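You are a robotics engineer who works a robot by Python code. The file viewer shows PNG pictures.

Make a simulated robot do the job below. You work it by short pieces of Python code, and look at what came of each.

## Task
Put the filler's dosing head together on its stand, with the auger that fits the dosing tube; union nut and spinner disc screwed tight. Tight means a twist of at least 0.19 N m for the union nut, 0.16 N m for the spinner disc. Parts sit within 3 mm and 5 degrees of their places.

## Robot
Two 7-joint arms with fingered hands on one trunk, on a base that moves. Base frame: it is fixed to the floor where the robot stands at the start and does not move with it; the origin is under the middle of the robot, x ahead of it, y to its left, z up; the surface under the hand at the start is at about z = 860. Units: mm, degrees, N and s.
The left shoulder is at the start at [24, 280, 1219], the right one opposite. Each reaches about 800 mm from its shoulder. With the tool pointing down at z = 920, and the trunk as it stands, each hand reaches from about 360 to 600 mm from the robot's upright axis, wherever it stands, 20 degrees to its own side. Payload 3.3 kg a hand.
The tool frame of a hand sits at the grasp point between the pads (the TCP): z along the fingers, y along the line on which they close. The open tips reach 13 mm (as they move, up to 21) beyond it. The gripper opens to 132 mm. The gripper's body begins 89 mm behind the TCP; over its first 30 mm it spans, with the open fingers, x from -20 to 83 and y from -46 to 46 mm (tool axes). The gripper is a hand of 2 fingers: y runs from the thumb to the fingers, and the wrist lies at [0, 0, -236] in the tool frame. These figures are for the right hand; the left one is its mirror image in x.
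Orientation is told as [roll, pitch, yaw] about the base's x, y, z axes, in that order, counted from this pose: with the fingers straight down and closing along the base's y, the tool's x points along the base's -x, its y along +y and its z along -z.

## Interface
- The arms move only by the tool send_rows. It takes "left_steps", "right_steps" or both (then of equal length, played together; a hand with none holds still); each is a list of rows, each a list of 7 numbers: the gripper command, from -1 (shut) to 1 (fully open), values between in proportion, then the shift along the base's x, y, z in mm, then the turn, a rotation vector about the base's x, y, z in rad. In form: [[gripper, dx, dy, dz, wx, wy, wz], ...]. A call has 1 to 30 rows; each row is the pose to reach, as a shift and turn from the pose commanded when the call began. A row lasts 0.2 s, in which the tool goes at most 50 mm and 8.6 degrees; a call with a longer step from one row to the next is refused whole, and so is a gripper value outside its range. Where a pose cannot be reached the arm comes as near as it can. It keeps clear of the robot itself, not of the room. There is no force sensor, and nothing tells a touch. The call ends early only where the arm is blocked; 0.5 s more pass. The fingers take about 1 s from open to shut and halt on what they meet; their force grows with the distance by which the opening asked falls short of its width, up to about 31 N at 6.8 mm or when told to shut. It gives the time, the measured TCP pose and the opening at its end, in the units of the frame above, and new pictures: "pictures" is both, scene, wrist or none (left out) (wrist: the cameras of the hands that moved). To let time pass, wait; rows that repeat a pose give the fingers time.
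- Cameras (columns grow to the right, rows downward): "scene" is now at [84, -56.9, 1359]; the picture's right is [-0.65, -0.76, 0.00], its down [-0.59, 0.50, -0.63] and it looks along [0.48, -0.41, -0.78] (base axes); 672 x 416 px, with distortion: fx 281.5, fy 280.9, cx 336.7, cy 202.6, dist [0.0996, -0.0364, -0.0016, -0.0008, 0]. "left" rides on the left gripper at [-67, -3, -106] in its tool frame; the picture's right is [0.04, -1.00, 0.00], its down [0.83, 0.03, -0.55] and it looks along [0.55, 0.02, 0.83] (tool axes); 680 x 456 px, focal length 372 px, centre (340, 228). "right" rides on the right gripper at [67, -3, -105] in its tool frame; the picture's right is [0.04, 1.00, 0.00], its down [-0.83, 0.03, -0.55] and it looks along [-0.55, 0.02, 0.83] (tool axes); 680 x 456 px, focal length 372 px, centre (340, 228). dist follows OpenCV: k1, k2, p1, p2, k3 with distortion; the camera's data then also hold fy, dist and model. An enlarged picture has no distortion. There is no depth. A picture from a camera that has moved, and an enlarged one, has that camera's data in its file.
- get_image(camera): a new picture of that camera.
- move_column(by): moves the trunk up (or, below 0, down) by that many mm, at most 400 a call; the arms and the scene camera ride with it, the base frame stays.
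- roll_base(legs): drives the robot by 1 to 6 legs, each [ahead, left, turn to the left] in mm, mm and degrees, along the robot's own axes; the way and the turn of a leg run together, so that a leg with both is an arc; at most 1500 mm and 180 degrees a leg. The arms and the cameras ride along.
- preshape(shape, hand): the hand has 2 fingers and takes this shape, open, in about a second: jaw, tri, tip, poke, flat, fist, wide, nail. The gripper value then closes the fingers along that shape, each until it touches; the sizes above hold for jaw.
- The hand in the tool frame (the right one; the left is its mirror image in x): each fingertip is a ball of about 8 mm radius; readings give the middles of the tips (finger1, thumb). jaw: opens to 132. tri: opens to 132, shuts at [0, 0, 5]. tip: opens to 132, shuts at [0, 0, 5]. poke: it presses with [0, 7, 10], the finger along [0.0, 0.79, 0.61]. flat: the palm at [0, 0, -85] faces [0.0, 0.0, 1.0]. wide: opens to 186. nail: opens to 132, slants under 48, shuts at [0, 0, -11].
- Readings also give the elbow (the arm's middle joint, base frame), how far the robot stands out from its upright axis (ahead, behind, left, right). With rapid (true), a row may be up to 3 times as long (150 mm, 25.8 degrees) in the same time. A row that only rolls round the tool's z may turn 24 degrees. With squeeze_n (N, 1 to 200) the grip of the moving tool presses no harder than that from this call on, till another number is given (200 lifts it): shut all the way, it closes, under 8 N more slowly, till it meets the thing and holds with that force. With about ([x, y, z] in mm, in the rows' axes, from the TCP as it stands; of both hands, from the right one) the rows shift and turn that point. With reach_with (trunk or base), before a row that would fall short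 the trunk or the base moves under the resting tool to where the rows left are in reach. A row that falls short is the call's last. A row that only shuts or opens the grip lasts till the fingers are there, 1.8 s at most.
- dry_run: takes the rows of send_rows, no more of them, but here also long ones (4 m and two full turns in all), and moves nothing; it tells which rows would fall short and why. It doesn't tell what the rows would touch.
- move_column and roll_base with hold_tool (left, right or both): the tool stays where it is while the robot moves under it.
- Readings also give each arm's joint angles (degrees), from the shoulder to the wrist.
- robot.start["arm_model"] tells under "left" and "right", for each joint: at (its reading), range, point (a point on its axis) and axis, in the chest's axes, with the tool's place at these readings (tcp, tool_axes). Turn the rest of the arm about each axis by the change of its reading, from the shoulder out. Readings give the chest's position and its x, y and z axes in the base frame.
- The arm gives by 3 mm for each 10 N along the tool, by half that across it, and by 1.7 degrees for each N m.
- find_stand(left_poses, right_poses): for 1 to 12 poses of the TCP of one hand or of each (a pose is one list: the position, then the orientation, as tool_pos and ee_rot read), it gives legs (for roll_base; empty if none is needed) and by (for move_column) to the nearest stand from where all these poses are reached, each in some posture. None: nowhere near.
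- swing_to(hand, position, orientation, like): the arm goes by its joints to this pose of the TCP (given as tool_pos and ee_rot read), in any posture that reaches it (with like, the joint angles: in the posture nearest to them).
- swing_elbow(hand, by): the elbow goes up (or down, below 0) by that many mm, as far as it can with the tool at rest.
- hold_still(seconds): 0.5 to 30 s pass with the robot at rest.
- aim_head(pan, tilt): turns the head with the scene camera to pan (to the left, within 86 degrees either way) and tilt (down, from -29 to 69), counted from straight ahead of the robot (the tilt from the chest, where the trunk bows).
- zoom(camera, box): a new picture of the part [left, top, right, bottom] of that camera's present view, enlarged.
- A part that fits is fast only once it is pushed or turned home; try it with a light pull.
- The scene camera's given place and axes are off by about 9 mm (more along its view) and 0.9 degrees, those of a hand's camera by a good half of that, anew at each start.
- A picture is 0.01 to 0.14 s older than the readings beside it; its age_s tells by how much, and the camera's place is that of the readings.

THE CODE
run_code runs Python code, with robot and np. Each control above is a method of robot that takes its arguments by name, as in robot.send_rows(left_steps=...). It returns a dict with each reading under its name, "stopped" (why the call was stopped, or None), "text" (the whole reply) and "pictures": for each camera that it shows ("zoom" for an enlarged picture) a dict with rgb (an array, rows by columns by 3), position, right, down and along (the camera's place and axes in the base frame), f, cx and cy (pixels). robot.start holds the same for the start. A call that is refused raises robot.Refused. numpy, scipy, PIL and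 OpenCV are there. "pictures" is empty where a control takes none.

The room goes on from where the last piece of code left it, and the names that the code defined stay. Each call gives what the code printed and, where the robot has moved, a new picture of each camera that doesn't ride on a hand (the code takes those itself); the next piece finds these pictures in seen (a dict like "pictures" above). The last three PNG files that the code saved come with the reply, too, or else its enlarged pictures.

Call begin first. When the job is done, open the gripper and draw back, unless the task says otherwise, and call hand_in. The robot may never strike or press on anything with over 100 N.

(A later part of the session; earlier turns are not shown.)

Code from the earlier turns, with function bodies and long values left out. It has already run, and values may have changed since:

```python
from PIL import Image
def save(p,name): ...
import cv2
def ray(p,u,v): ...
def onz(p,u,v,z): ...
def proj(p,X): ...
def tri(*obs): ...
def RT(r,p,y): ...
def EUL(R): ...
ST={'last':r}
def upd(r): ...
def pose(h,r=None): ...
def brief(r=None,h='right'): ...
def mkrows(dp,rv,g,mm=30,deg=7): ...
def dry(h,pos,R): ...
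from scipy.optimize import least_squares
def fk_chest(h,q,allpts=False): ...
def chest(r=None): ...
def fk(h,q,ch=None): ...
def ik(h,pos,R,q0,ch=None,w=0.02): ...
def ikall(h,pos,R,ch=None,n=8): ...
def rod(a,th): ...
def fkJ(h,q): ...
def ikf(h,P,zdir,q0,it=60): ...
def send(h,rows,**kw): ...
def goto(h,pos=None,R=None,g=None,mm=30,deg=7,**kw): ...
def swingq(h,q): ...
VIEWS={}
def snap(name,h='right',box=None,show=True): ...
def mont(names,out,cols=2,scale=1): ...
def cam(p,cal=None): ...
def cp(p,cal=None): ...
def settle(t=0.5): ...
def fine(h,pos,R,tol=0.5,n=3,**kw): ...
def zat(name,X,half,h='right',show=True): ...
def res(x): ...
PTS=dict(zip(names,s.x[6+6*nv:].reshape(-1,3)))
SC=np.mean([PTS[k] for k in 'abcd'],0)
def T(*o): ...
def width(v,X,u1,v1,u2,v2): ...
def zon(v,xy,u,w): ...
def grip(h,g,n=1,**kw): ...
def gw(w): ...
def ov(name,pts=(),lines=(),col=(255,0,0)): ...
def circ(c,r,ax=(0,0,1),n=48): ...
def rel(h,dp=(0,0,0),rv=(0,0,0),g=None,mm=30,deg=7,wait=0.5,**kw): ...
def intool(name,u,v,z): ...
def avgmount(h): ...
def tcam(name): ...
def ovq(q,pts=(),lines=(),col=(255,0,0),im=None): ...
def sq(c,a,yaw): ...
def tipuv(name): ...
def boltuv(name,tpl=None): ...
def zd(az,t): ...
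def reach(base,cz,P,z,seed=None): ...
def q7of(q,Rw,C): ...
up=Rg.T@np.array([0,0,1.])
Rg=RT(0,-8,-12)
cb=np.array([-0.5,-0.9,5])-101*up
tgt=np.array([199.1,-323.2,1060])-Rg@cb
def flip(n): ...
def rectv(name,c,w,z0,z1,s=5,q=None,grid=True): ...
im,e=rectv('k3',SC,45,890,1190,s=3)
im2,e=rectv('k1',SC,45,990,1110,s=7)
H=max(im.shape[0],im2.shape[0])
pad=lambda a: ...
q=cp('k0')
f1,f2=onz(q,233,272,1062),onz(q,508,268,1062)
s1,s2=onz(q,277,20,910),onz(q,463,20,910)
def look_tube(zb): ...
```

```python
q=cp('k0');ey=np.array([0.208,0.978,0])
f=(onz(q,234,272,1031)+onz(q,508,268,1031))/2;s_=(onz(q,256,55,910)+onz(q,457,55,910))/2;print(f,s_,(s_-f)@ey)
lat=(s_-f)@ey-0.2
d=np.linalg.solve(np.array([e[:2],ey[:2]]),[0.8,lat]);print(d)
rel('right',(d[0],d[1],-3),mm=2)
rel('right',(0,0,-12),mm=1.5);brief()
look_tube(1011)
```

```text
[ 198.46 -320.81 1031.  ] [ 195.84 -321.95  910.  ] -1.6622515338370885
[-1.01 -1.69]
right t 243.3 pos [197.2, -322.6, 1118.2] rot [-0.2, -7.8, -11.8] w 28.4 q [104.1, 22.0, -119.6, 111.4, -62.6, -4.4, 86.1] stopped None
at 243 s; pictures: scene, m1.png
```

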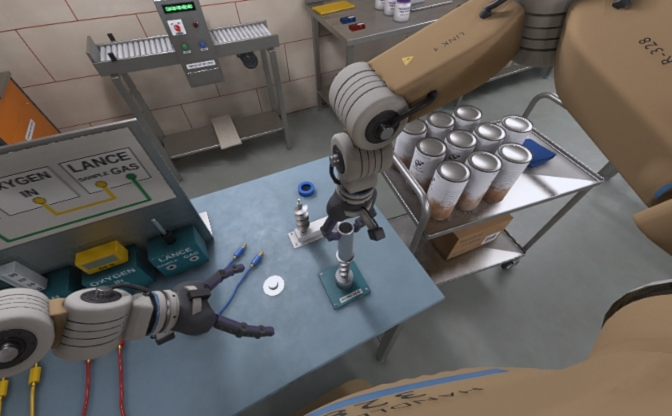

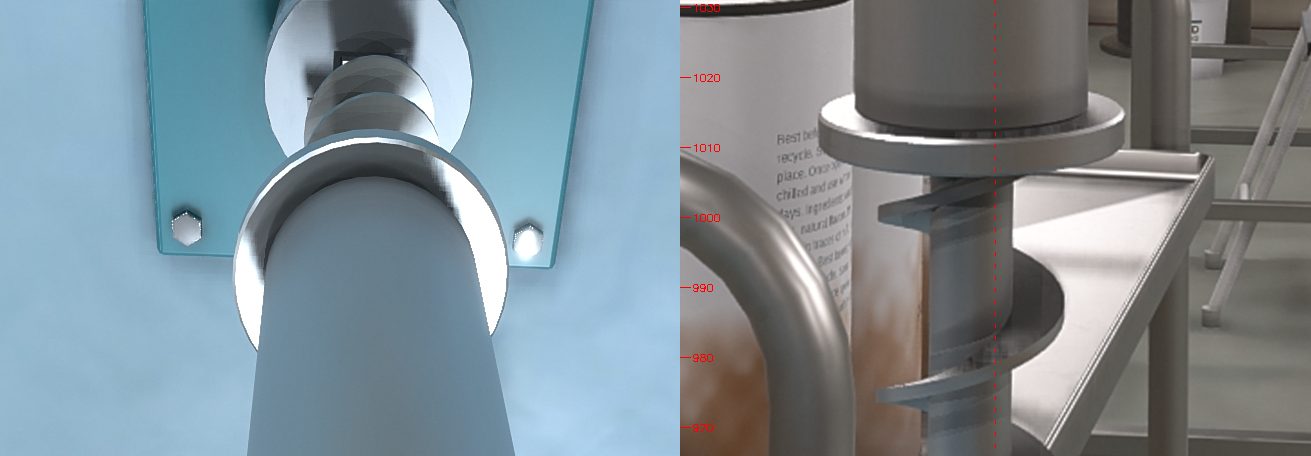

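```python
q=cp('k0')
f=(onz(q,234,272,1016)+onz(q,508,268,1016))/2;s_=(onz(q,265,82,910)+onz(q,472,82,910))/2;print(f,s_,(s_-f)@ey)
rel('right',(0,0,-20),mm=2);brief();look_tube(991);a=np.array(Image.open('m1.png'))
rel('right',(0,0,-25),mm=3);brief();look_tube(966);b=np.array(Image.open('m1.png'))
Image.fromarray(np.vstack([a,b])).save('m1.png')
```

```text
[ 197.29 -322.91 1016.  ] [ 196.89 -321.82  910.  ] 0.97844874628529
right t 246.3 pos [197.1, -321.4, 1097.3] rot [-0.2, -7.7, -11.9] w 28.4 q [101.2, 21.5, -120.6, 110.0, -61.3, -6.9, 85.1] stopped None
right t 248.8 pos [196.9, -323.1, 1072.0] rot [-0.3, -7.7, -11.9] w 28.4 q [97.2, 20.9, -121.9, 107.3, -59.3, -9.9, 83.1] stopped None
at 249 s; pictures: scene, m1.png
```

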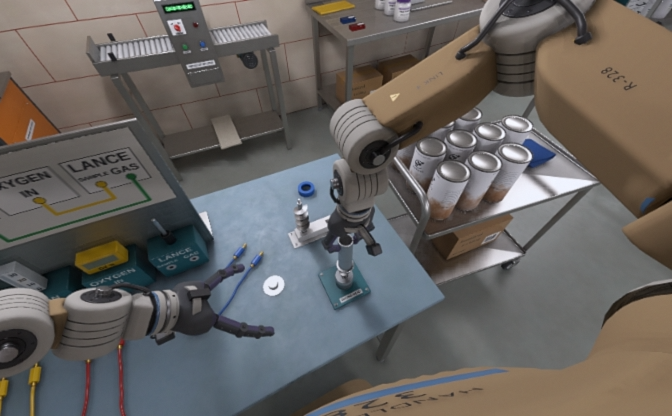

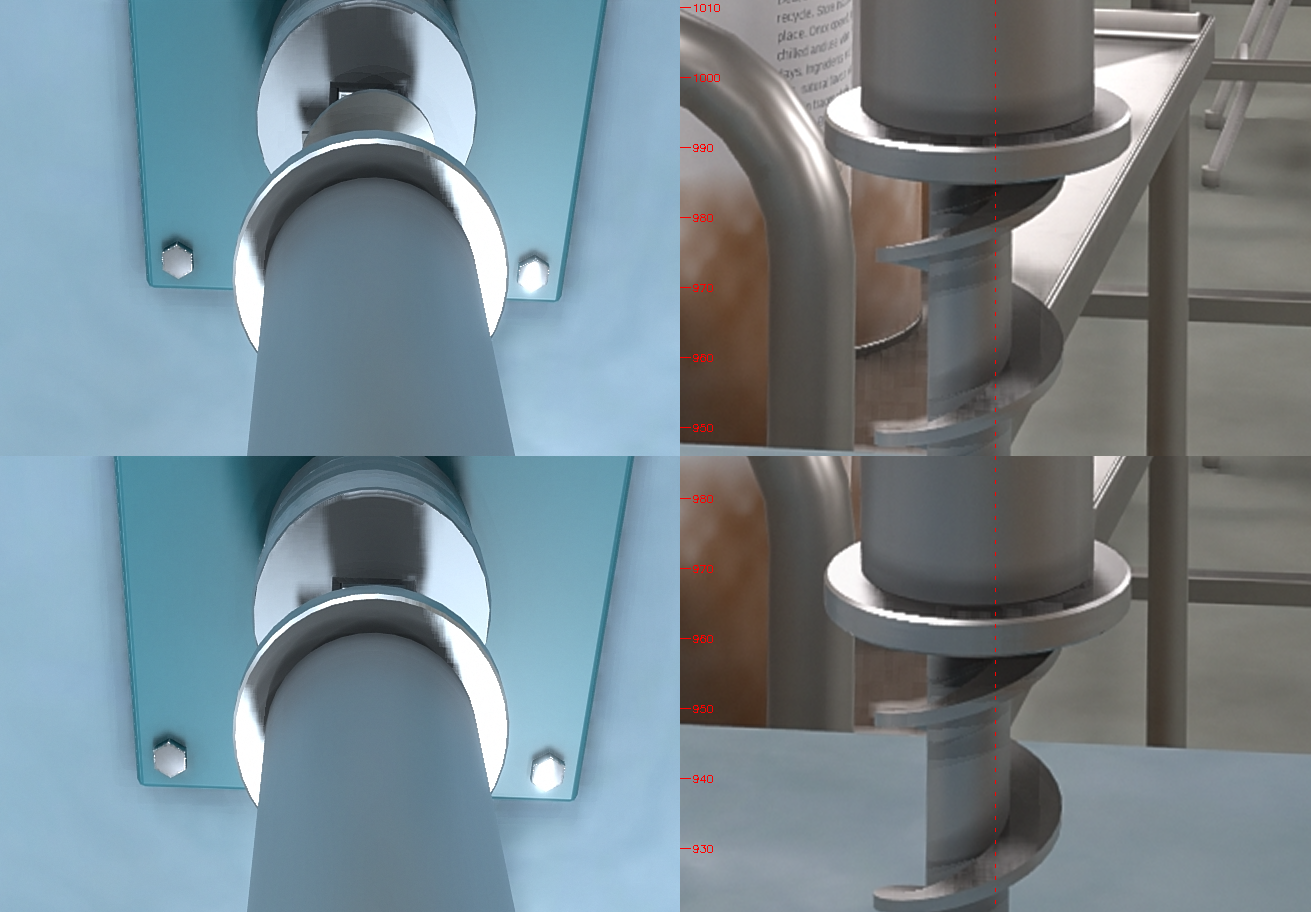

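```python
q=cp('k0')
f=(onz(q,234,272,970)+onz(q,508,268,970))/2;s_=(onz(q,254,152,910)+onz(q,490,152,910))/2;print(f,s_,(s_-f)@ey)
lat=(s_-f)@ey
d=np.linalg.solve(np.array([e[:2],ey[:2]]),[-1.3,lat*0.8]);print(d)
rel('right',(d[0],d[1],-4),mm=2)
rel('right',(0,0,-22),mm=3);brief();look_tube(940);a=np.array(Image.open('m1.png'))
rel('right',(0,0,-24),mm=3);brief();look_tube(926);b=np.array(Image.open('m1.png'))
Image.fromarray(np.vstack([a,b])).save('m1.png')
```

```text
[ 194.75 -324.5   970.  ] [ 195.23 -323.48  910.  ] 1.098763455798149
[1.38 0.61]
right t 252.7 pos [198.6, -322.5, 1046.6] rot [-0.3, -7.7, -11.9] w 28.4 q [92.6, 19.7, -123.6, 102.7, -56.3, -12.4, 80.0] stopped None
right t 255.3 pos [197.0, -320.2, 1022.2] rot [-0.3, -7.7, -11.9] w 28.4 q [89.0, 18.7, -124.5, 99.4, -54.3, -14.2, 78.0] stopped None
at 255 s; pictures: scene, m1.png
```

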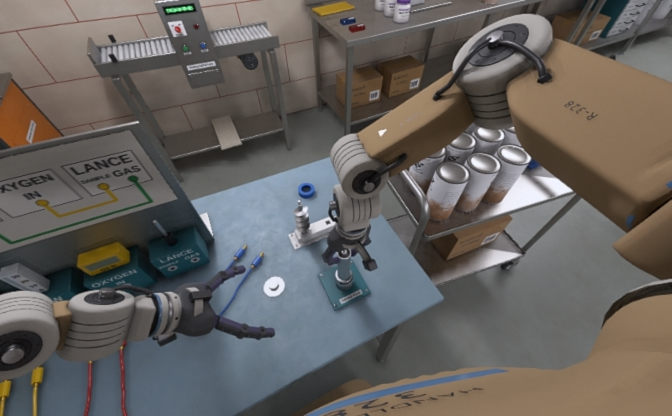

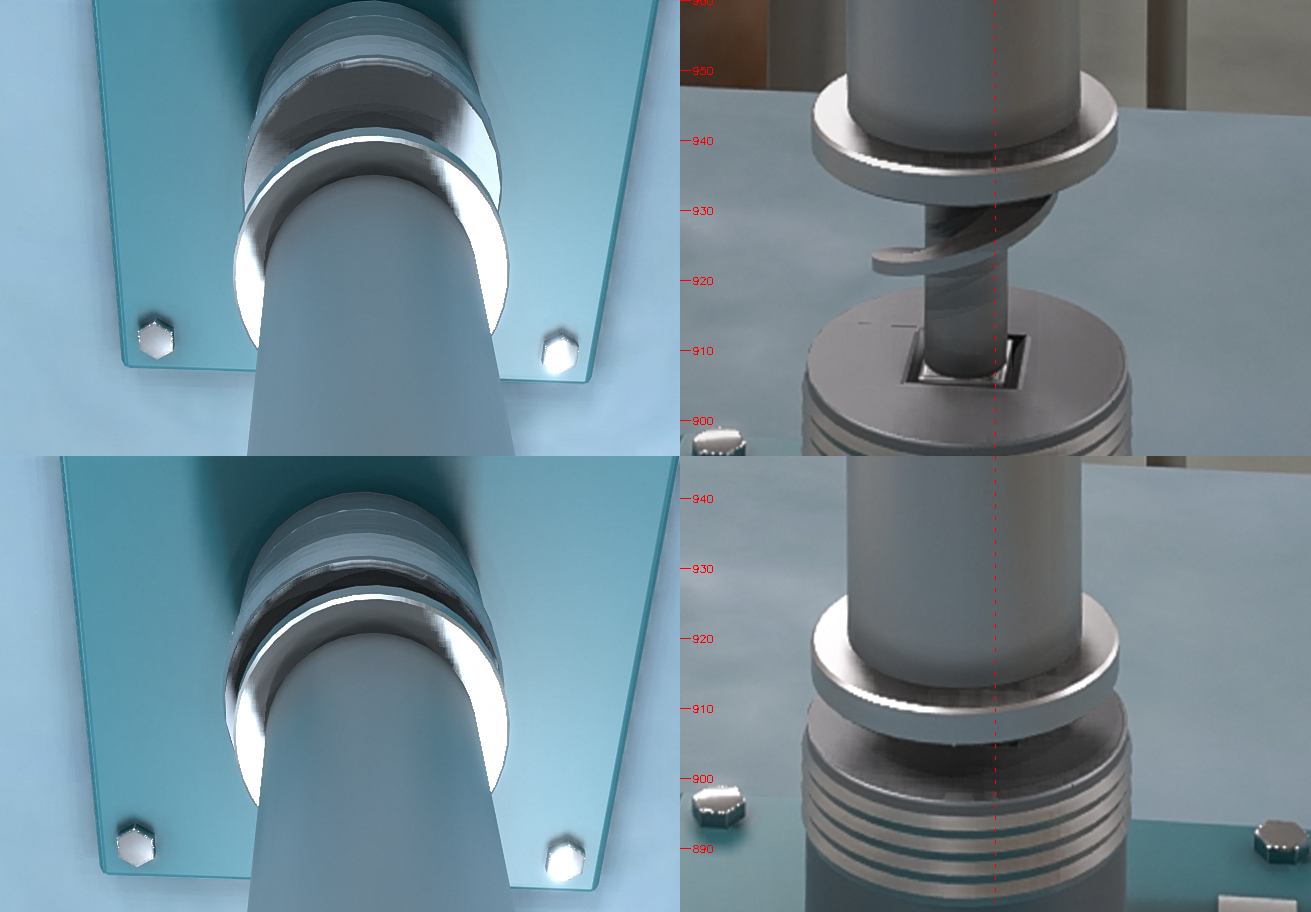

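```python
d=np.linalg.solve(np.array([e[:2],ey[:2]]),[0.3,-0.7]);print(d)
rel('right',(d[0],d[1],-4),mm=1.5)
rel('right',(0,0,-3.5),mm=1);brief();look_tube(926)
snap('k4',box=[230,130,470,290],show=False)
a=np.array(Image.open('m1.png'));save(VIEWS['k4'],'m2.png')
```

```text
[-0.38 -0.64]
right t 258.4 pos [198.1, -322.0, 1016.5] rot [-0.3, -7.9, -11.9] w 28.3 q [87.9, 18.5, -124.8, 98.0, -53.5, -14.6, 77.0] stopped None
at 258 s; pictures: scene, m1.png, m2.png
```

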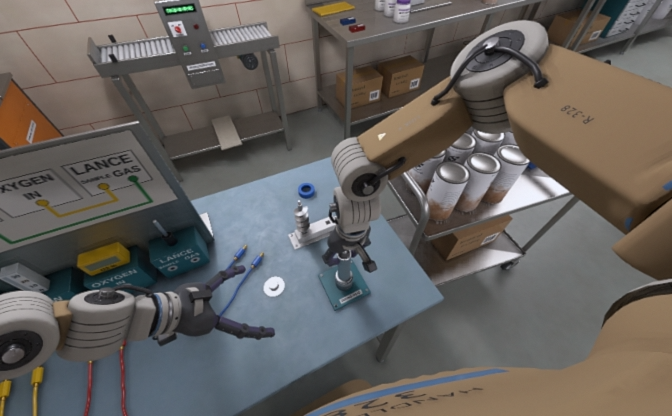

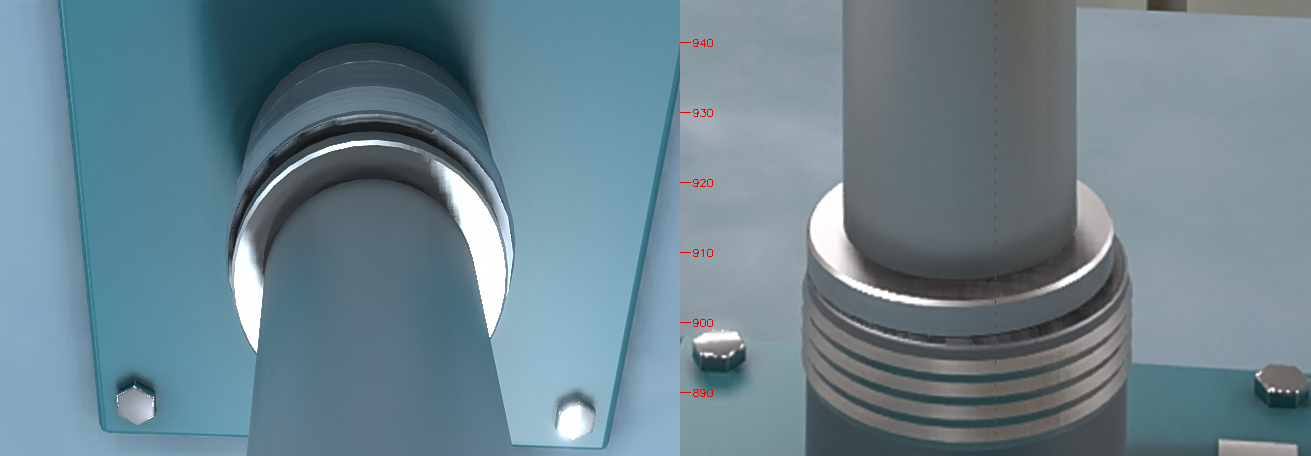

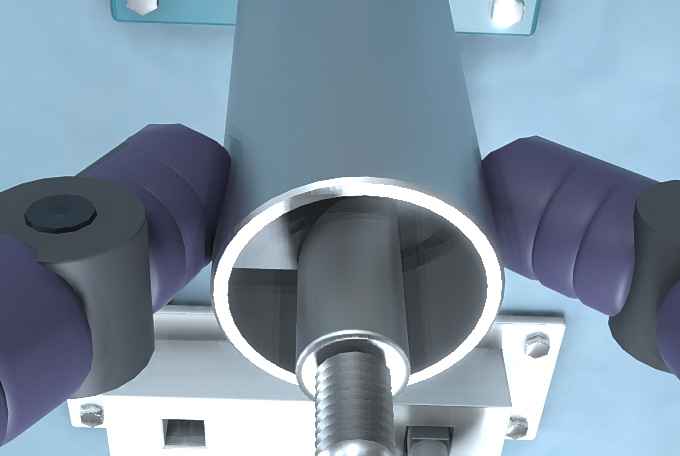

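```python
rel('right',(0,0,2),mm=1);rel('right',(-0.9,0.1,0),mm=1);rel('right',(0,0,-1.7),mm=1);look_tube(926);a=np.array(Image.open('m1.png'))
grip('right',gw(36),n=2);grip('right',gw(62),n=2);settle()
rel('right',(0,0,70),mm=12);brief()
zat('k0',(199,-323,985),90,show=False)
zat('k1',(199,-323,916),60,h='left',show=False);im2,e=rectv('k1',SC,45,881,946,s=7)
Image.fromarray(np.vstack([a,np.hstack([VIEWS['k0']['rgb'],im2[:456]])])).save('m1.png')
zat('k3',(199,-323,975),110,h='left',show=False);im,e=rectv('k3',SC,45,880,1065,s=4);Image.fromarray(im).save('m2.png')
```

```text
right t 266.8 pos [197.4, -320.3, 1086.0] rot [-0.1, -7.8, -11.8] w 61.1 q [96.4, 21.0, -120.4, 107.0, -60.6, -10.1, 82.9] stopped None
at 267 s; pictures: scene, m1.png, m2.png
```

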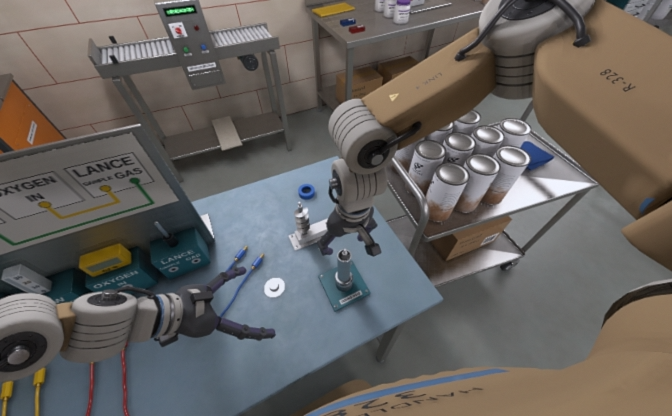

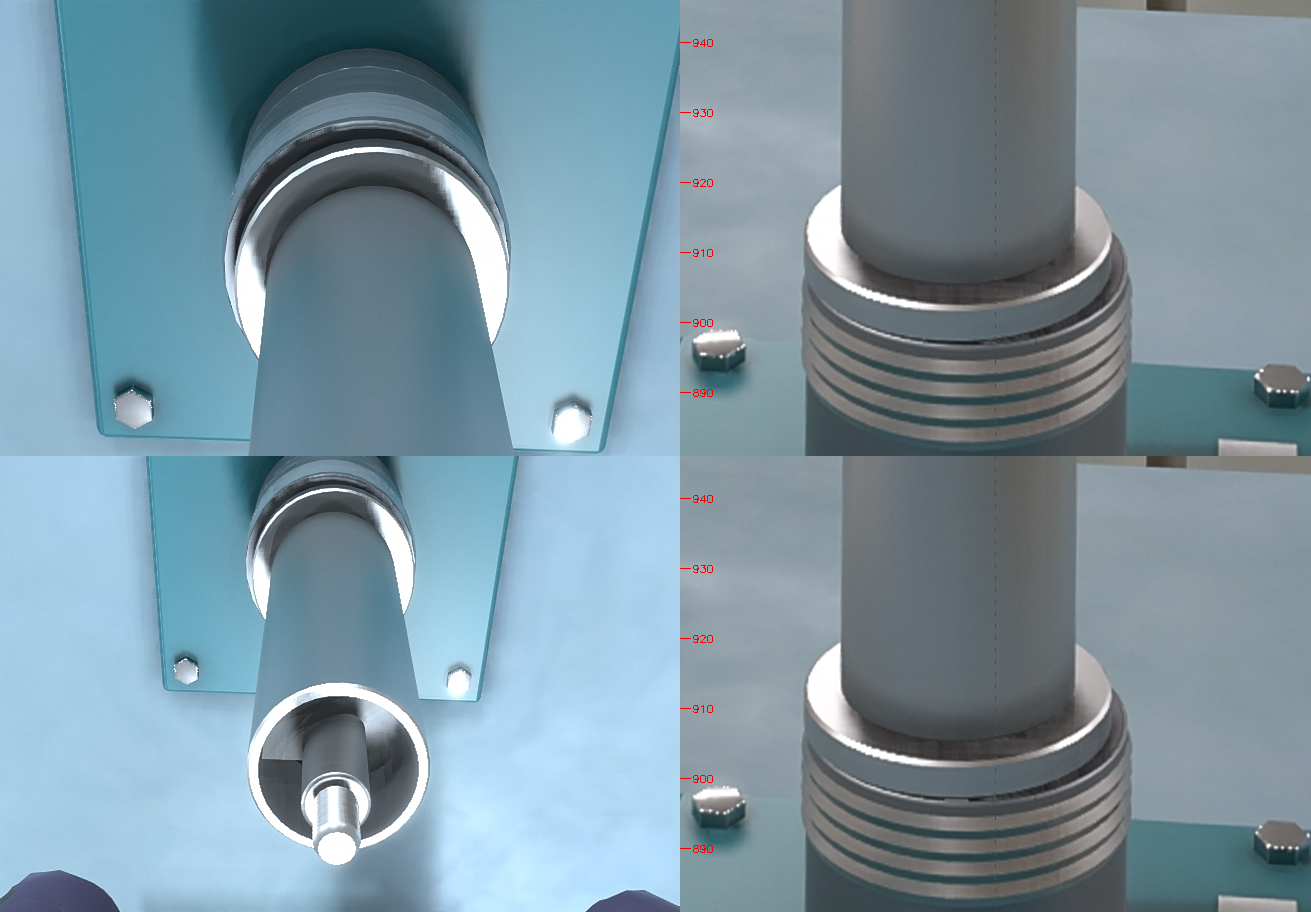

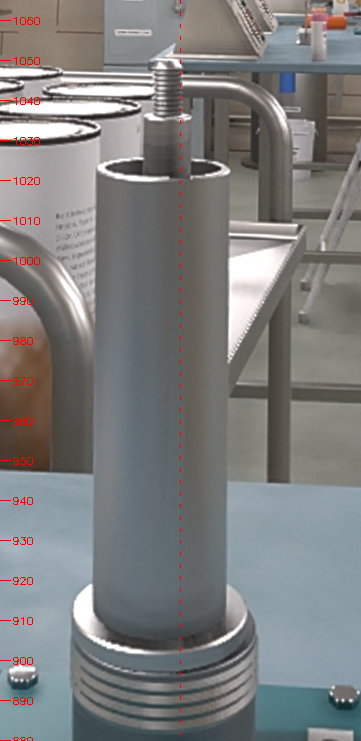

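```python
LOBS=pose('left')
goto('left',(240,20,1200),RT(0,20,45),deg=8);goto('left',(250,100,1300),RT(0,0,-12),deg=8);brief(h='left')
goto('right',(199,-322,1200),RT(0,-8,-12));goto('right',(210,-300,1230),RT(0,-8,-12));brief()
r=upd(robot.roll_base(legs=[[0,0,45]]));print(r['robot x, y, heading'],r['stopped'])
r=upd(robot.move_column(by=-90));brief();print(r['chest position'])
upd(robot.aim_head(pan=-60,tilt=45))
print(dry('right',(480,-400,1080),RT(0,-33,10)))
```

```text
left t 270.5 pos [251.1, 99.6, 1298.3] rot [0.1, 0.3, -12.1] w 131.9 q [131.3, 30.5, -115.1, 117.7, -71.4, 29.9, -95.3] stopped None
right t 272.8 pos [209.3, -299.8, 1231.7] rot [0.0, -7.8, -12.2] w 61.0 q [116.3, 19.9, -111.6, 111.3, -69.7, 10.7, 89.5] stopped None
[-127.3, -53.0, 31.4] None
right t 277.1 pos [287.6, 5.3, 1141.3] rot [0.0, -7.9, 31.7] w 61.0 q [105.9, 22.2, -96.6, 109.5, -84.0, 5.6, 86.7] stopped None
[-125.7, -48.0, 1384.1]
every row is in reach
right fingertips at the last pose, as now bent (base frame): [[475.0, -361.0, 1076.0], [489.0, -437.0, 1076.0]]
at 278 s; pictures: scene
```

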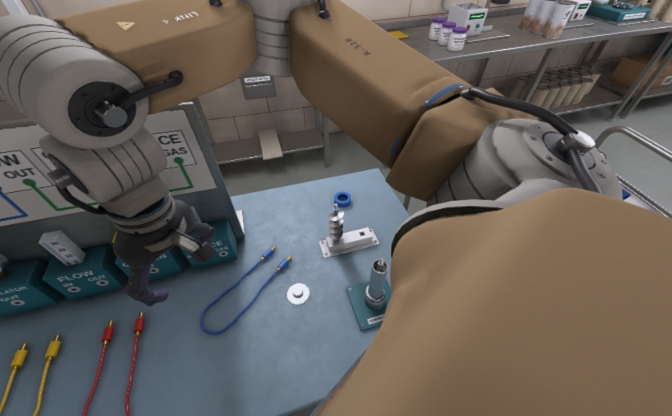

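```python
Rn=RT(0,-33,10)
goto('right',(450,-230,1140),RT(0,-25,20),g=gw(84),mm=25);brief()
goto('right',(530,-432,1090),Rn,mm=25);brief()
print(dry('right',(540,-432,877),Rn))
goto('right',(525,-435,930),Rn,mm=20);settle(1);brief()
snap('n0',show=False);zat('n1',(543,-432,872),70,show=False)
mont(['n0','n1'],'m1.png')
```

```text
right t 281.3 pos [451.3, -231.0, 1141.3] rot [0.1, -24.7, 20.1] w 82.4 q [123.4, 73.3, -120.4, 118.5, -72.7, -11.4, 53.8] stopped None
right t 284.2 pos [528.4, -428.2, 1090.0] rot [-0.3, -33.1, 10.1] w 82.4 q [119.1, 98.7, -121.5, 92.9, -54.9, -13.0, 11.6] stopped None
every row is in reach
right fingertips at the last pose, as now bent (base frame): [[534.0, -384.0, 872.0], [551.0, -483.0, 871.0]]
right t 287.5 pos [525.6, -436.3, 929.3] rot [0.1, -33.1, 9.8] w 82.4 q [73.7, 80.5, -128.2, 76.3, -5.4, -4.8, 23.5] stopped None
at 287 s; pictures: scene, m1.png
```

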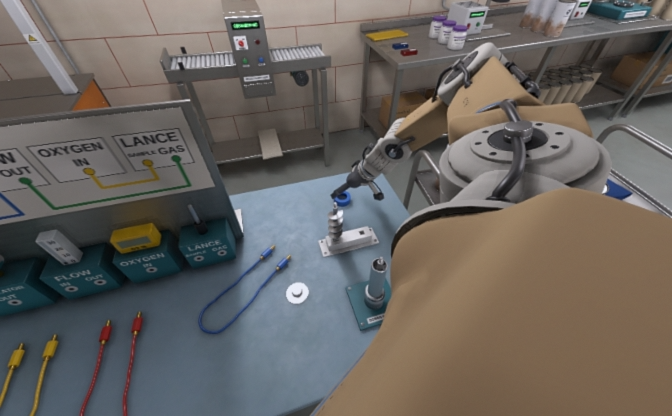

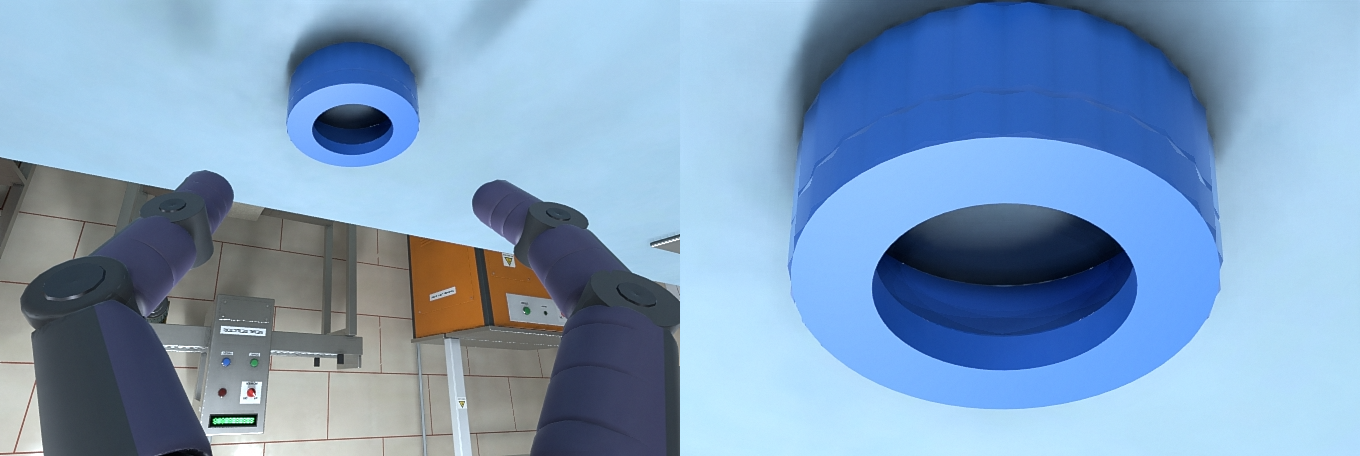

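```python
def edgepts(q,C,k=6):
    """C: closed/open 3D polyline; returns measured image points, normals, strengths"""
    im=cv2.GaussianBlur(np.ascontiguousarray(q['rgb']).astype(np.float32),(0,0),0.8)
    uv=proj(q,C);t=np.gradient(uv,axis=0);t/=np.linalg.norm(t,axis=1)[:,None];n=np.c_[t[:,1],-t[:,0]]
    s=np.arange(-k,k+.01,0.5);P=(uv[:,None]+s[None,:,None]*n[:,None]).astype(np.float32)
    v=cv2.remap(im,P[...,0],P[...,1],cv2.INTER_LINEAR,borderMode=cv2.BORDER_REPLICATE)
    g=np.linalg.norm(np.gradient(v,axis=1),axis=2)*np.exp(-0.5*(s/k)**2);j=g.argmax(1)
    H,W=im.shape[:2];ok=(uv[:,0]>k)&(uv[:,0]<W-k)&(uv[:,1]>k)&(uv[:,1]<H-k)&(g.max(1)>1.0)
    return uv+s[j][:,None]*n,n,ok
def fitcurves(items,x0,ks=(12,6,3,2),prior=None):
    x=np.array(x0,float)
    for k in ks:
        M=[edgepts(q,f(x),k) for q,f in items]
        def r(x):
            o=[(((proj(q,f(x))-m)*n).sum(1))[ok] for (q,f),(m,n,ok) in zip(items,M)]
            return np.concatenate(o+([prior(x)] if prior else []))
        s=least_squares(r,x,loss='cauchy',f_scale=1.0);x=s.x
    return x,np.median(np.abs(s.fun))
c0=(onz(cp('n1'),326,203,883)+onz(cp('n1'),324,370,883))/2;print(c0)
items=[]
for v in ['n1','a1t','j0','f2']:
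    items+=[(cp(v),lambda x:circ(x[:3],x[3])),(cp(v),lambda x:circ(x[:3],x[4]))]
x,rr=fitcurves(items,np.r_[c0,17.4,28.3]);print(x,rr)
NC=x[:3].copy()
print(onz(cp('n1'),325,2,860)-NC)
mont([ov(v,[NC],[circ(NC,x[3]),circ(NC,x[4]),circ(np.r_[NC[:2],860],x[4])]) for v in ['n1','a1t']],'m1.png')
```

```text
[ 543.55 -433.96  883.  ]
[ 545.72 -433.57  881.27   17.71   28.43] 0.5093378332164413
[-27.31  -6.61 -21.27]
at 287 s; pictures: m1.png
```

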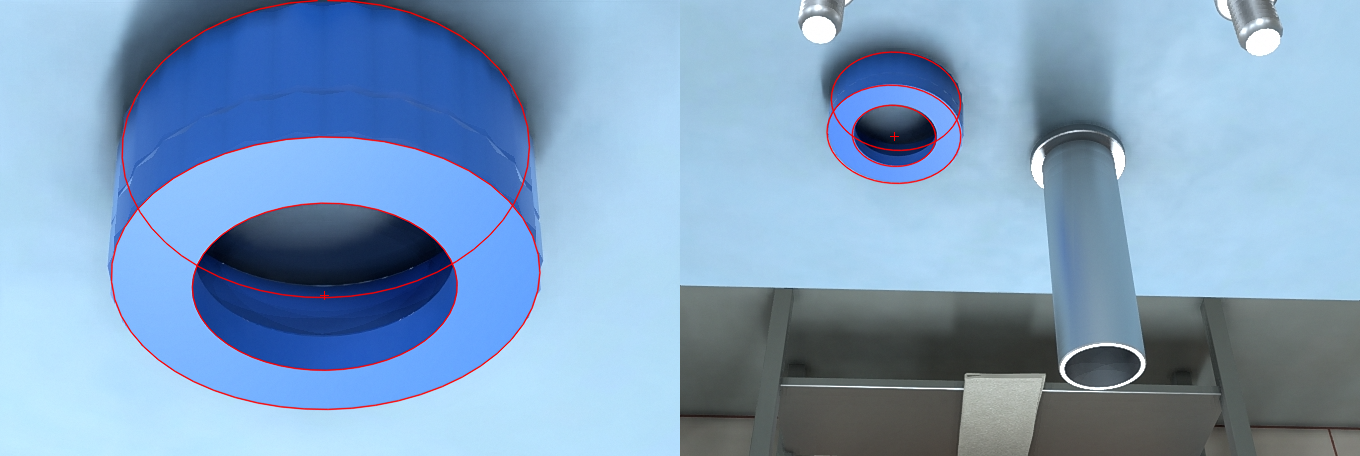

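```python
cN=np.array([0,-0.9,5.]);upn=Rn.T@np.array([0,0,1.])
tgt=np.r_[NC[:2],872]-Rn@cN
goto('right',tgt+[-3,0,18],Rn,mm=12);settle();goto('right',tgt+[0,0,3],Rn,mm=6);settle(1);brief()
def nutov(n,c=cN,dz=9.3):
    return ovq(tcam(n),[c],[circ(c+dz*upn,17.7,ax=upn),circ(c+dz*upn,28.4,ax=upn),circ(c+(dz-21.3)*upn,28.4,ax=upn)])
def fitnut(n,x0=None):
    q=tcam(n);e1=np.cross(upn,[0,1,0]);e2=np.array([0,1.,0])
    ax=lambda x:upn+x[3]*e1+x[4]*e2
    x0=np.r_[cN+9.3*upn,0,0] if x0 is None else x0
    x,rr=fitcurves([(q,lambda x:circ(x[:3],17.71,ax=ax(x),n=96)),(q,lambda x:circ(x[:3],28.43,ax=ax(x),n=96))],x0,ks=(24,12,6,3,2))
    return x,ax(x)/np.linalg.norm(ax(x)),rr
snap('n2',box=[205,120,495,314],show=False)
x,ax,rr=fitnut('n2');print(x,rr,'offset world',Rn@(x[:3]-cN-9.3*upn))
mont([nutov('n2')],'m1.png',cols=1)
```

```text
right t 291.2 pos [542.0, -431.7, 880.1] rot [0.3, -33.0, 9.8] w 82.4 q [58.2, 69.1, -122.6, 59.8, 1.8, 0.5, 30.0] stopped None
[-4.03 -1.85  0.55 -0.    0.01] 0.0078061604731998364 offset world [ 1.11 -0.77 -3.37]
at 291 s; pictures: scene, m1.png
```

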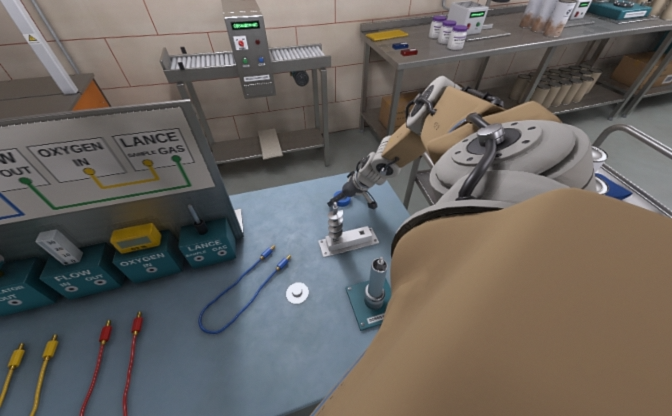

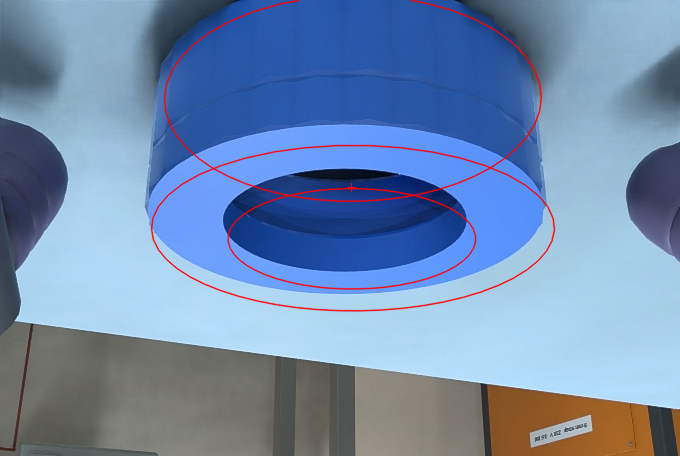

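```python
rel('right',(1.1,-0.8,-3.0),mm=2);brief()
snap('n2',box=[205,120,495,314],show=False);x,ax,rr=fitnut('n2');print(x,'offset world',Rn@(x[:3]-cN-9.3*upn))
grip('right',gw(66));grip('right',-1,squeeze_n=5);settle();brief();print(ST['last']['right_fingertips'])
grip('right',-1,n=3,squeeze_n=20);settle();brief();print(ST['last']['right_fingertips'])
snap('n3',box=[205,120,495,314],show=False);x,ax,rr=fitnut('n3');print(x,'offset world',Rn@(x[:3]-cN-9.3*upn))
rel('right',(0,0,30),mm=6);brief()
snap('n4',box=[205,120,495,314],show=False);x,ax,rr=fitnut('n4');print(x,'offset world',Rn@(x[:3]-cN-9.3*upn))
mont([nutov('n3'),nutov('n4')],'m1.png')
```

```text
right t 292.4 pos [543.5, -433.3, 878.1] rot [0.3, -33.0, 9.8] w 82.4 q [57.4, 68.4, -122.5, 58.2, 2.2, 1.2, 30.4] stopped None
[-4.08 -0.21 -2.15 -0.    0.  ] offset world [-0.58  0.59 -1.08]
right t 295.3 pos [543.4, -433.3, 878.1] rot [0.4, -33.0, 9.8] w 53.0 q [57.4, 68.4, -122.4, 58.2, 2.3, 1.3, 30.4] stopped None
[[0.0, 35.0, 5.1], [0.5, -34.4, 5.5]]
right t 296.4 pos [543.4, -433.2, 877.9] rot [0.3, -33.0, 9.8] w 51.3 q [57.4, 68.4, -122.5, 58.2, 2.3, 1.2, 30.4] stopped None
[[-0.2, 33.9, 4.9], [0.2, -34.1, 4.9]]
[-4.07 -0.83 -2.49 -0.    0.01] offset world [-0.67 -0.05 -0.8 ]
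right t 298.5 pos [542.1, -435.0, 906.9] rot [0.3, -33.0, 9.8] w 51.3 q [64.0, 74.4, -121.8, 66.5, -3.3, -0.9, 26.0] stopped None
[-4.08 -0.84 -2.49 -0.    0.01] offset world [-0.66 -0.05 -0.8 ]
at 299 s; pictures: scene, m1.png
```

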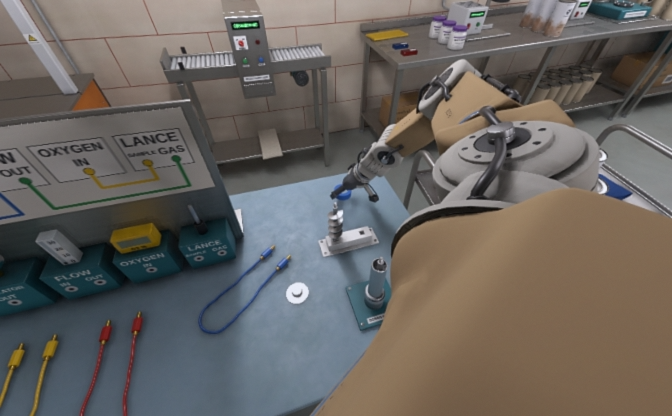

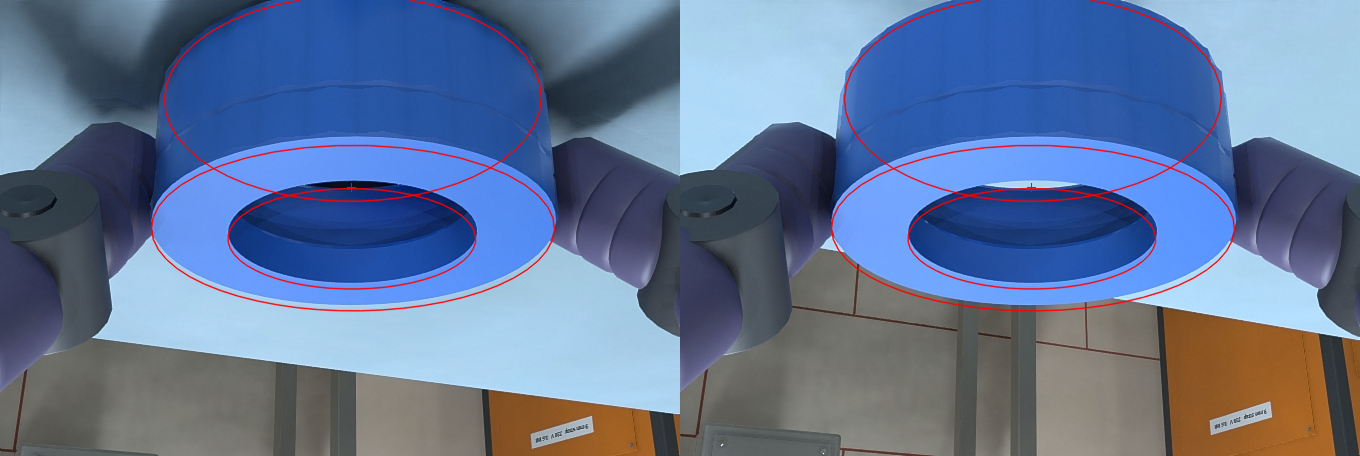

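```python
goto('right',(540,-432,1060),Rn,mm=20);brief()
r=upd(robot.move_column(by=85));brief();print(r['chest position'])
print(dry('right',(480,-220,1160),RT(0,-33,30)))
goto('right',(480,-220,1160),RT(0,-33,30),mm=20);brief()
print(dry('right',(330,0,1160),RT(0,-33,54)))
goto('right',(330,0,1160),RT(0,-33,54),mm=20);brief()
snap('n4',box=[205,120,495,314],show=False);x,ax,rr=fitnut('n4');print(x,'offset world',Rn@(x[:3]-cN-9.3*upn))
```

```text
right t 300.6 pos [540.4, -433.3, 1062.5] rot [-0.3, -32.6, 10.1] w 51.3 q [87.5, 94.0, -102.0, 88.0, -43.6, -8.0, 13.4] stopped None
right t 302.2 pos [543.0, -431.3, 1143.7] rot [-0.2, -32.6, 10.1] w 51.3 q [50.0, 93.5, -68.5, 88.0, -40.2, -6.8, 15.6] stopped None
[-127.4, -51.3, 1463.4]
every row is in reach
right fingertips at the last pose, as now bent (base frame): [[465.0, -190.0, 1157.0], [498.0, -248.0, 1157.0]]
right t 305.2 pos [480.5, -219.3, 1162.4] rot [0.0, -33.3, 30.0] w 51.3 q [55.3, 79.5, -60.0, 113.0, -58.2, -24.0, 24.8] stopped None
every row is in reach
right fingertips at the last pose, as now bent (base frame): [[303.0, 21.0, 1155.0], [358.0, -19.0, 1155.0]]
right t 309.1 pos [328.7, -2.1, 1158.5] rot [-0.1, -33.0, 54.0] w 51.3 q [79.8, 44.1, -85.5, 126.9, -72.8, -35.5, 52.5] stopped None
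[-4.1  -0.83 -2.43 -0.    0.  ] offset world [-0.61 -0.04 -0.84]
at 309 s; pictures: scene, 521_zoom.png
```

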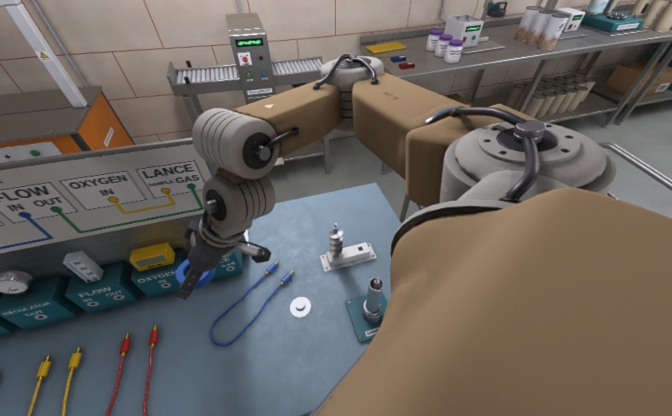

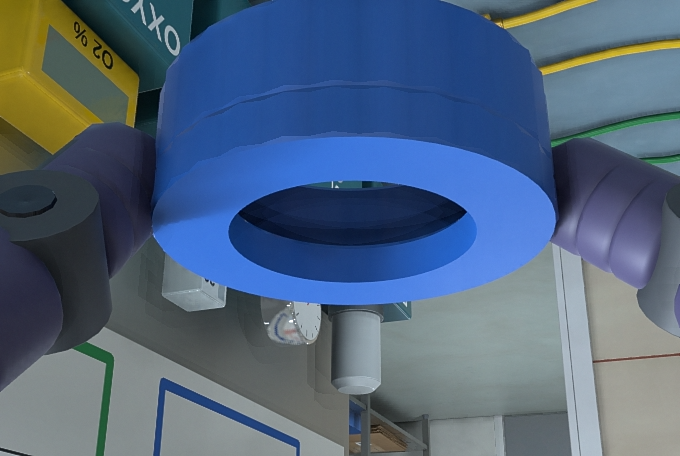

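```python
r=upd(robot.roll_base(legs=[[0,0,-44]]));print(r['robot x, y, heading'],r['stopped']);brief();brief(h='left')
upd(robot.aim_head(pan=-22,tilt=52))
goto('left',(250,0,1200),RT(0,20,45),deg=8)
goto('left',(225,-100,1030),RT(0,45,85),deg=8);settle();brief(h='left')
NT=x[:3].copy()   # nut top centre in tool frame
tgt=np.array([199.8,-322.8,1082])-Rn@NT
print(dry('right',tgt,Rn))
goto('right',tgt+[0,0,50],Rn,mm=15);settle();goto('right',tgt,Rn,mm=10);settle(1);brief()
snap('o0',box=[190,0,510,300],show=False);zat('o1',(199,-323,1045),65,h='left',show=False)
im2,e=rectv('o1',SC,50,1005,1096,s=5)
Image.fromarray(np.hstack([VIEWS['o0']['rgb'],im2[:456]])).save('m1.png')
```

```text
[-129.5, -52.3, -13.7] None
right t 311.4 pos [227.8, -343.7, 1158.6] rot [0.0, -33.2, 8.8] w 51.1 q [79.8, 44.3, -85.4, 126.9, -72.7, -35.5, 52.4] stopped None
left t 311.4 pos [254.4, 88.1, 1294.5] rot [0.2, 0.4, -13.0] w 131.9 q [123.8, 32.4, -101.9, 115.3, -84.2, 28.7, -98.0] stopped None
left t 317.8 pos [225.7, -98.4, 1030.7] rot [0.3, 44.6, 85.1] w 131.9 q [62.8, 33.7, -101.8, 97.9, -23.9, -5.1, -32.0] stopped None
every row is in reach
right fingertips at the last pose, as now bent (base frame): [[194.0, -288.0, 1073.0], [206.0, -355.0, 1073.0]]
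right t 322.1 pos [195.7, -322.2, 1075.2] rot [-0.1, -33.0, 10.3] w 51.1 q [63.6, 44.9, -89.4, 125.0, -56.4, -50.1, 36.2] stopped None
at 322 s; pictures: scene, m1.png
```

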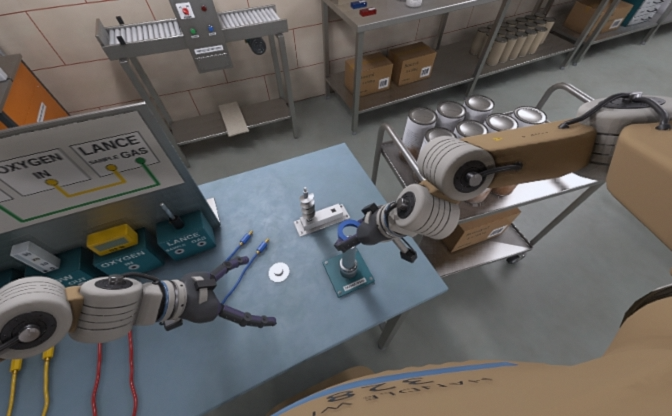

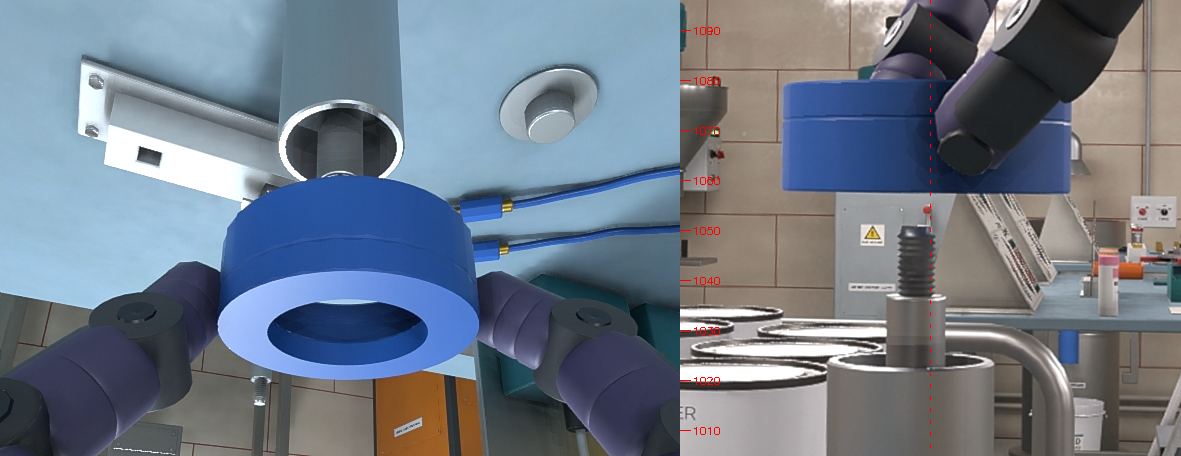

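```python
q=tcam('o0')
def onplane(q,u,v,p0,n):
    o,d=ray(q,u,v);return o+d*((np.array(p0)-o)@n)/(d@n)
p0=NT-upn*(1080-1023.5)
a,b=onplane(q,279,144,p0,upn),onplane(q,404,146,p0,upn);print(np.linalg.norm(a-b),Rn@((a+b)/2-p0))
x,rr=fitcurves([(q,lambda x:circ(x[:3],14.35,ax=upn)[:]),],(a+b)/2,ks=(5,3,2),prior=lambda x:np.array([(x-p0)@upn*2]));print(Rn@(x-p0))
off=Rn@(x-p0);eyn=Rn[:,1]
d=np.linalg.solve(np.array([e[:2],eyn[:2]]),[-3.3,off@eyn]);print(d)
rel('right',(d[0],d[1],0),mm=2)
rel('right',(0,0,-31),mm=5,wait=1);brief()
def look_nut(zc,s=5):
    snap('o0',box=[190,0,510,300],show=False);zat('o1',(199,-323,zc),65,h='left',show=False)
    im2,e=rectv('o1',SC,50,int(zc-45),int(zc+47),s=s)
    Image.fromarray(np.hstack([VIEWS['o0']['rgb'],im2[:456]])).save('m1.png')
    return np.array(Image.open('m1.png'))
look_nut(1030);
```

```text
33.11906280354997 [ 2.5  -1.01 -0.  ]
[ 1.05 -1.59  3.26]
[ 3.18 -1.22]
right t 326.1 pos [199.1, -323.0, 1045.9] rot [-0.1, -33.0, 10.3] w 51.1 q [58.1, 45.6, -90.5, 119.8, -44.2, -50.9, 23.2] stopped None
at 326 s; pictures: scene, m1.png
```

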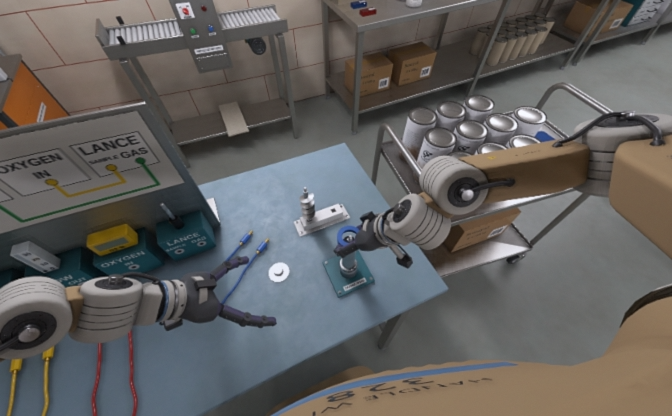

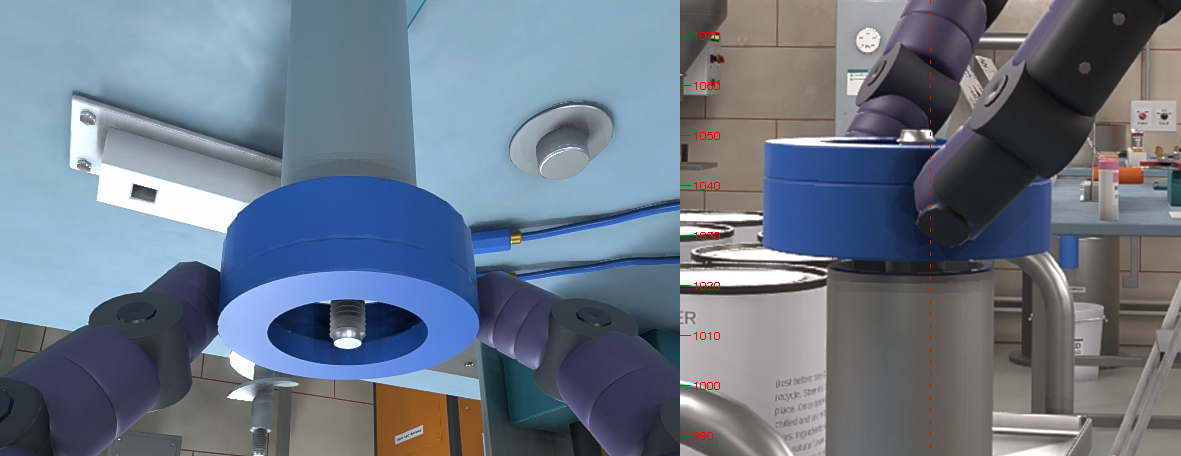

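```python
def lat_off(q,l1,l2,r1,r2,P):
    o,_=ray(q,*l1);n1=np.cross(ray(q,*l1)[1],ray(q,*l2)[1]);n2=np.cross(ray(q,*r1)[1],ray(q,*r2)[1]);n1/=np.linalg.norm(n1);n2/=np.linalg.norm(n2)
    n=(n1+n2);n/=np.linalg.norm(n);n*=np.sign(n[1]);return (o-P)@n
q=tcam('o0');lat=lat_off(q,(292,0),(281,180),(405,0),(416,180),NT-8*upn);print(lat)
d=np.linalg.solve(np.array([e[:2],eyn[:2]]),[0.6,lat]);print(d)
rel('right',(d[0],d[1],-5),mm=2)
rel('right',(0,0,-11),mm=2);brief();a=look_nut(1025)
```

```text
0.1545695366561073
[-0.6   0.05]
right t 329.5 pos [197.3, -323.3, 1029.4] rot [-0.1, -33.0, 10.3] w 51.1 q [55.5, 45.8, -91.6, 117.5, -37.6, -51.0, 17.0] stopped None
at 329 s; pictures: scene, m1.png
```

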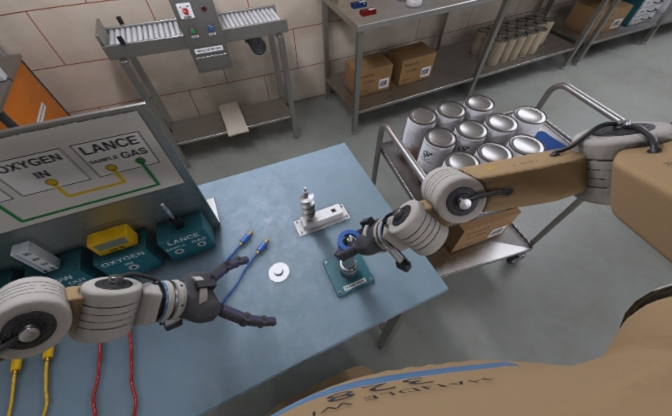

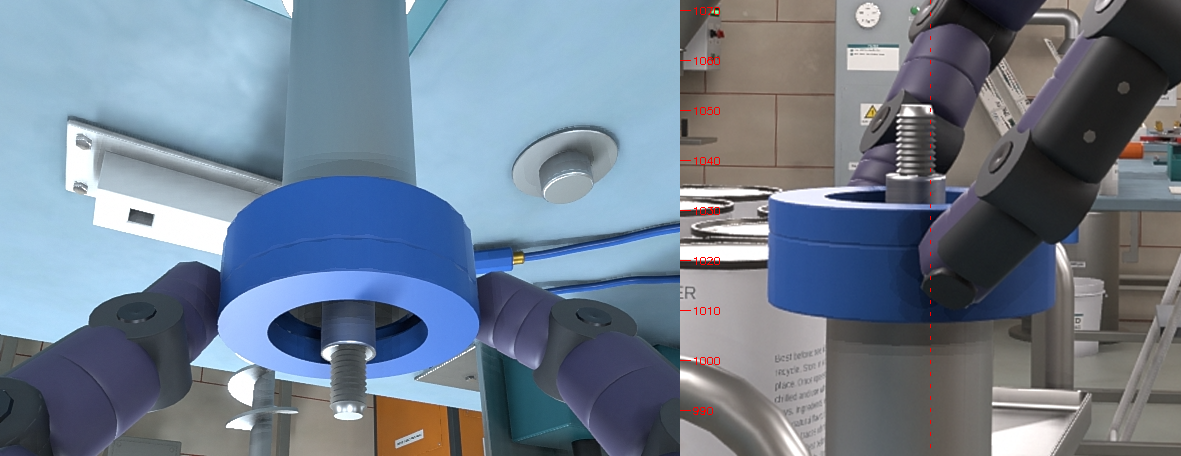

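```python
rel('right',(0.4,0.1,-2),mm=1.5)
rel('right',(0,0,-13),mm=1.5);brief();a=look_nut(1015)
snap('n4',box=[205,120,495,314],show=False)
```

```text
right t 333.2 pos [197.9, -323.1, 1015.9] rot [-0.1, -33.0, 10.3] w 51.1 q [54.3, 45.3, -94.0, 115.0, -31.5, -50.6, 12.4] stopped None
at 333 s; pictures: scene, m1.png
```

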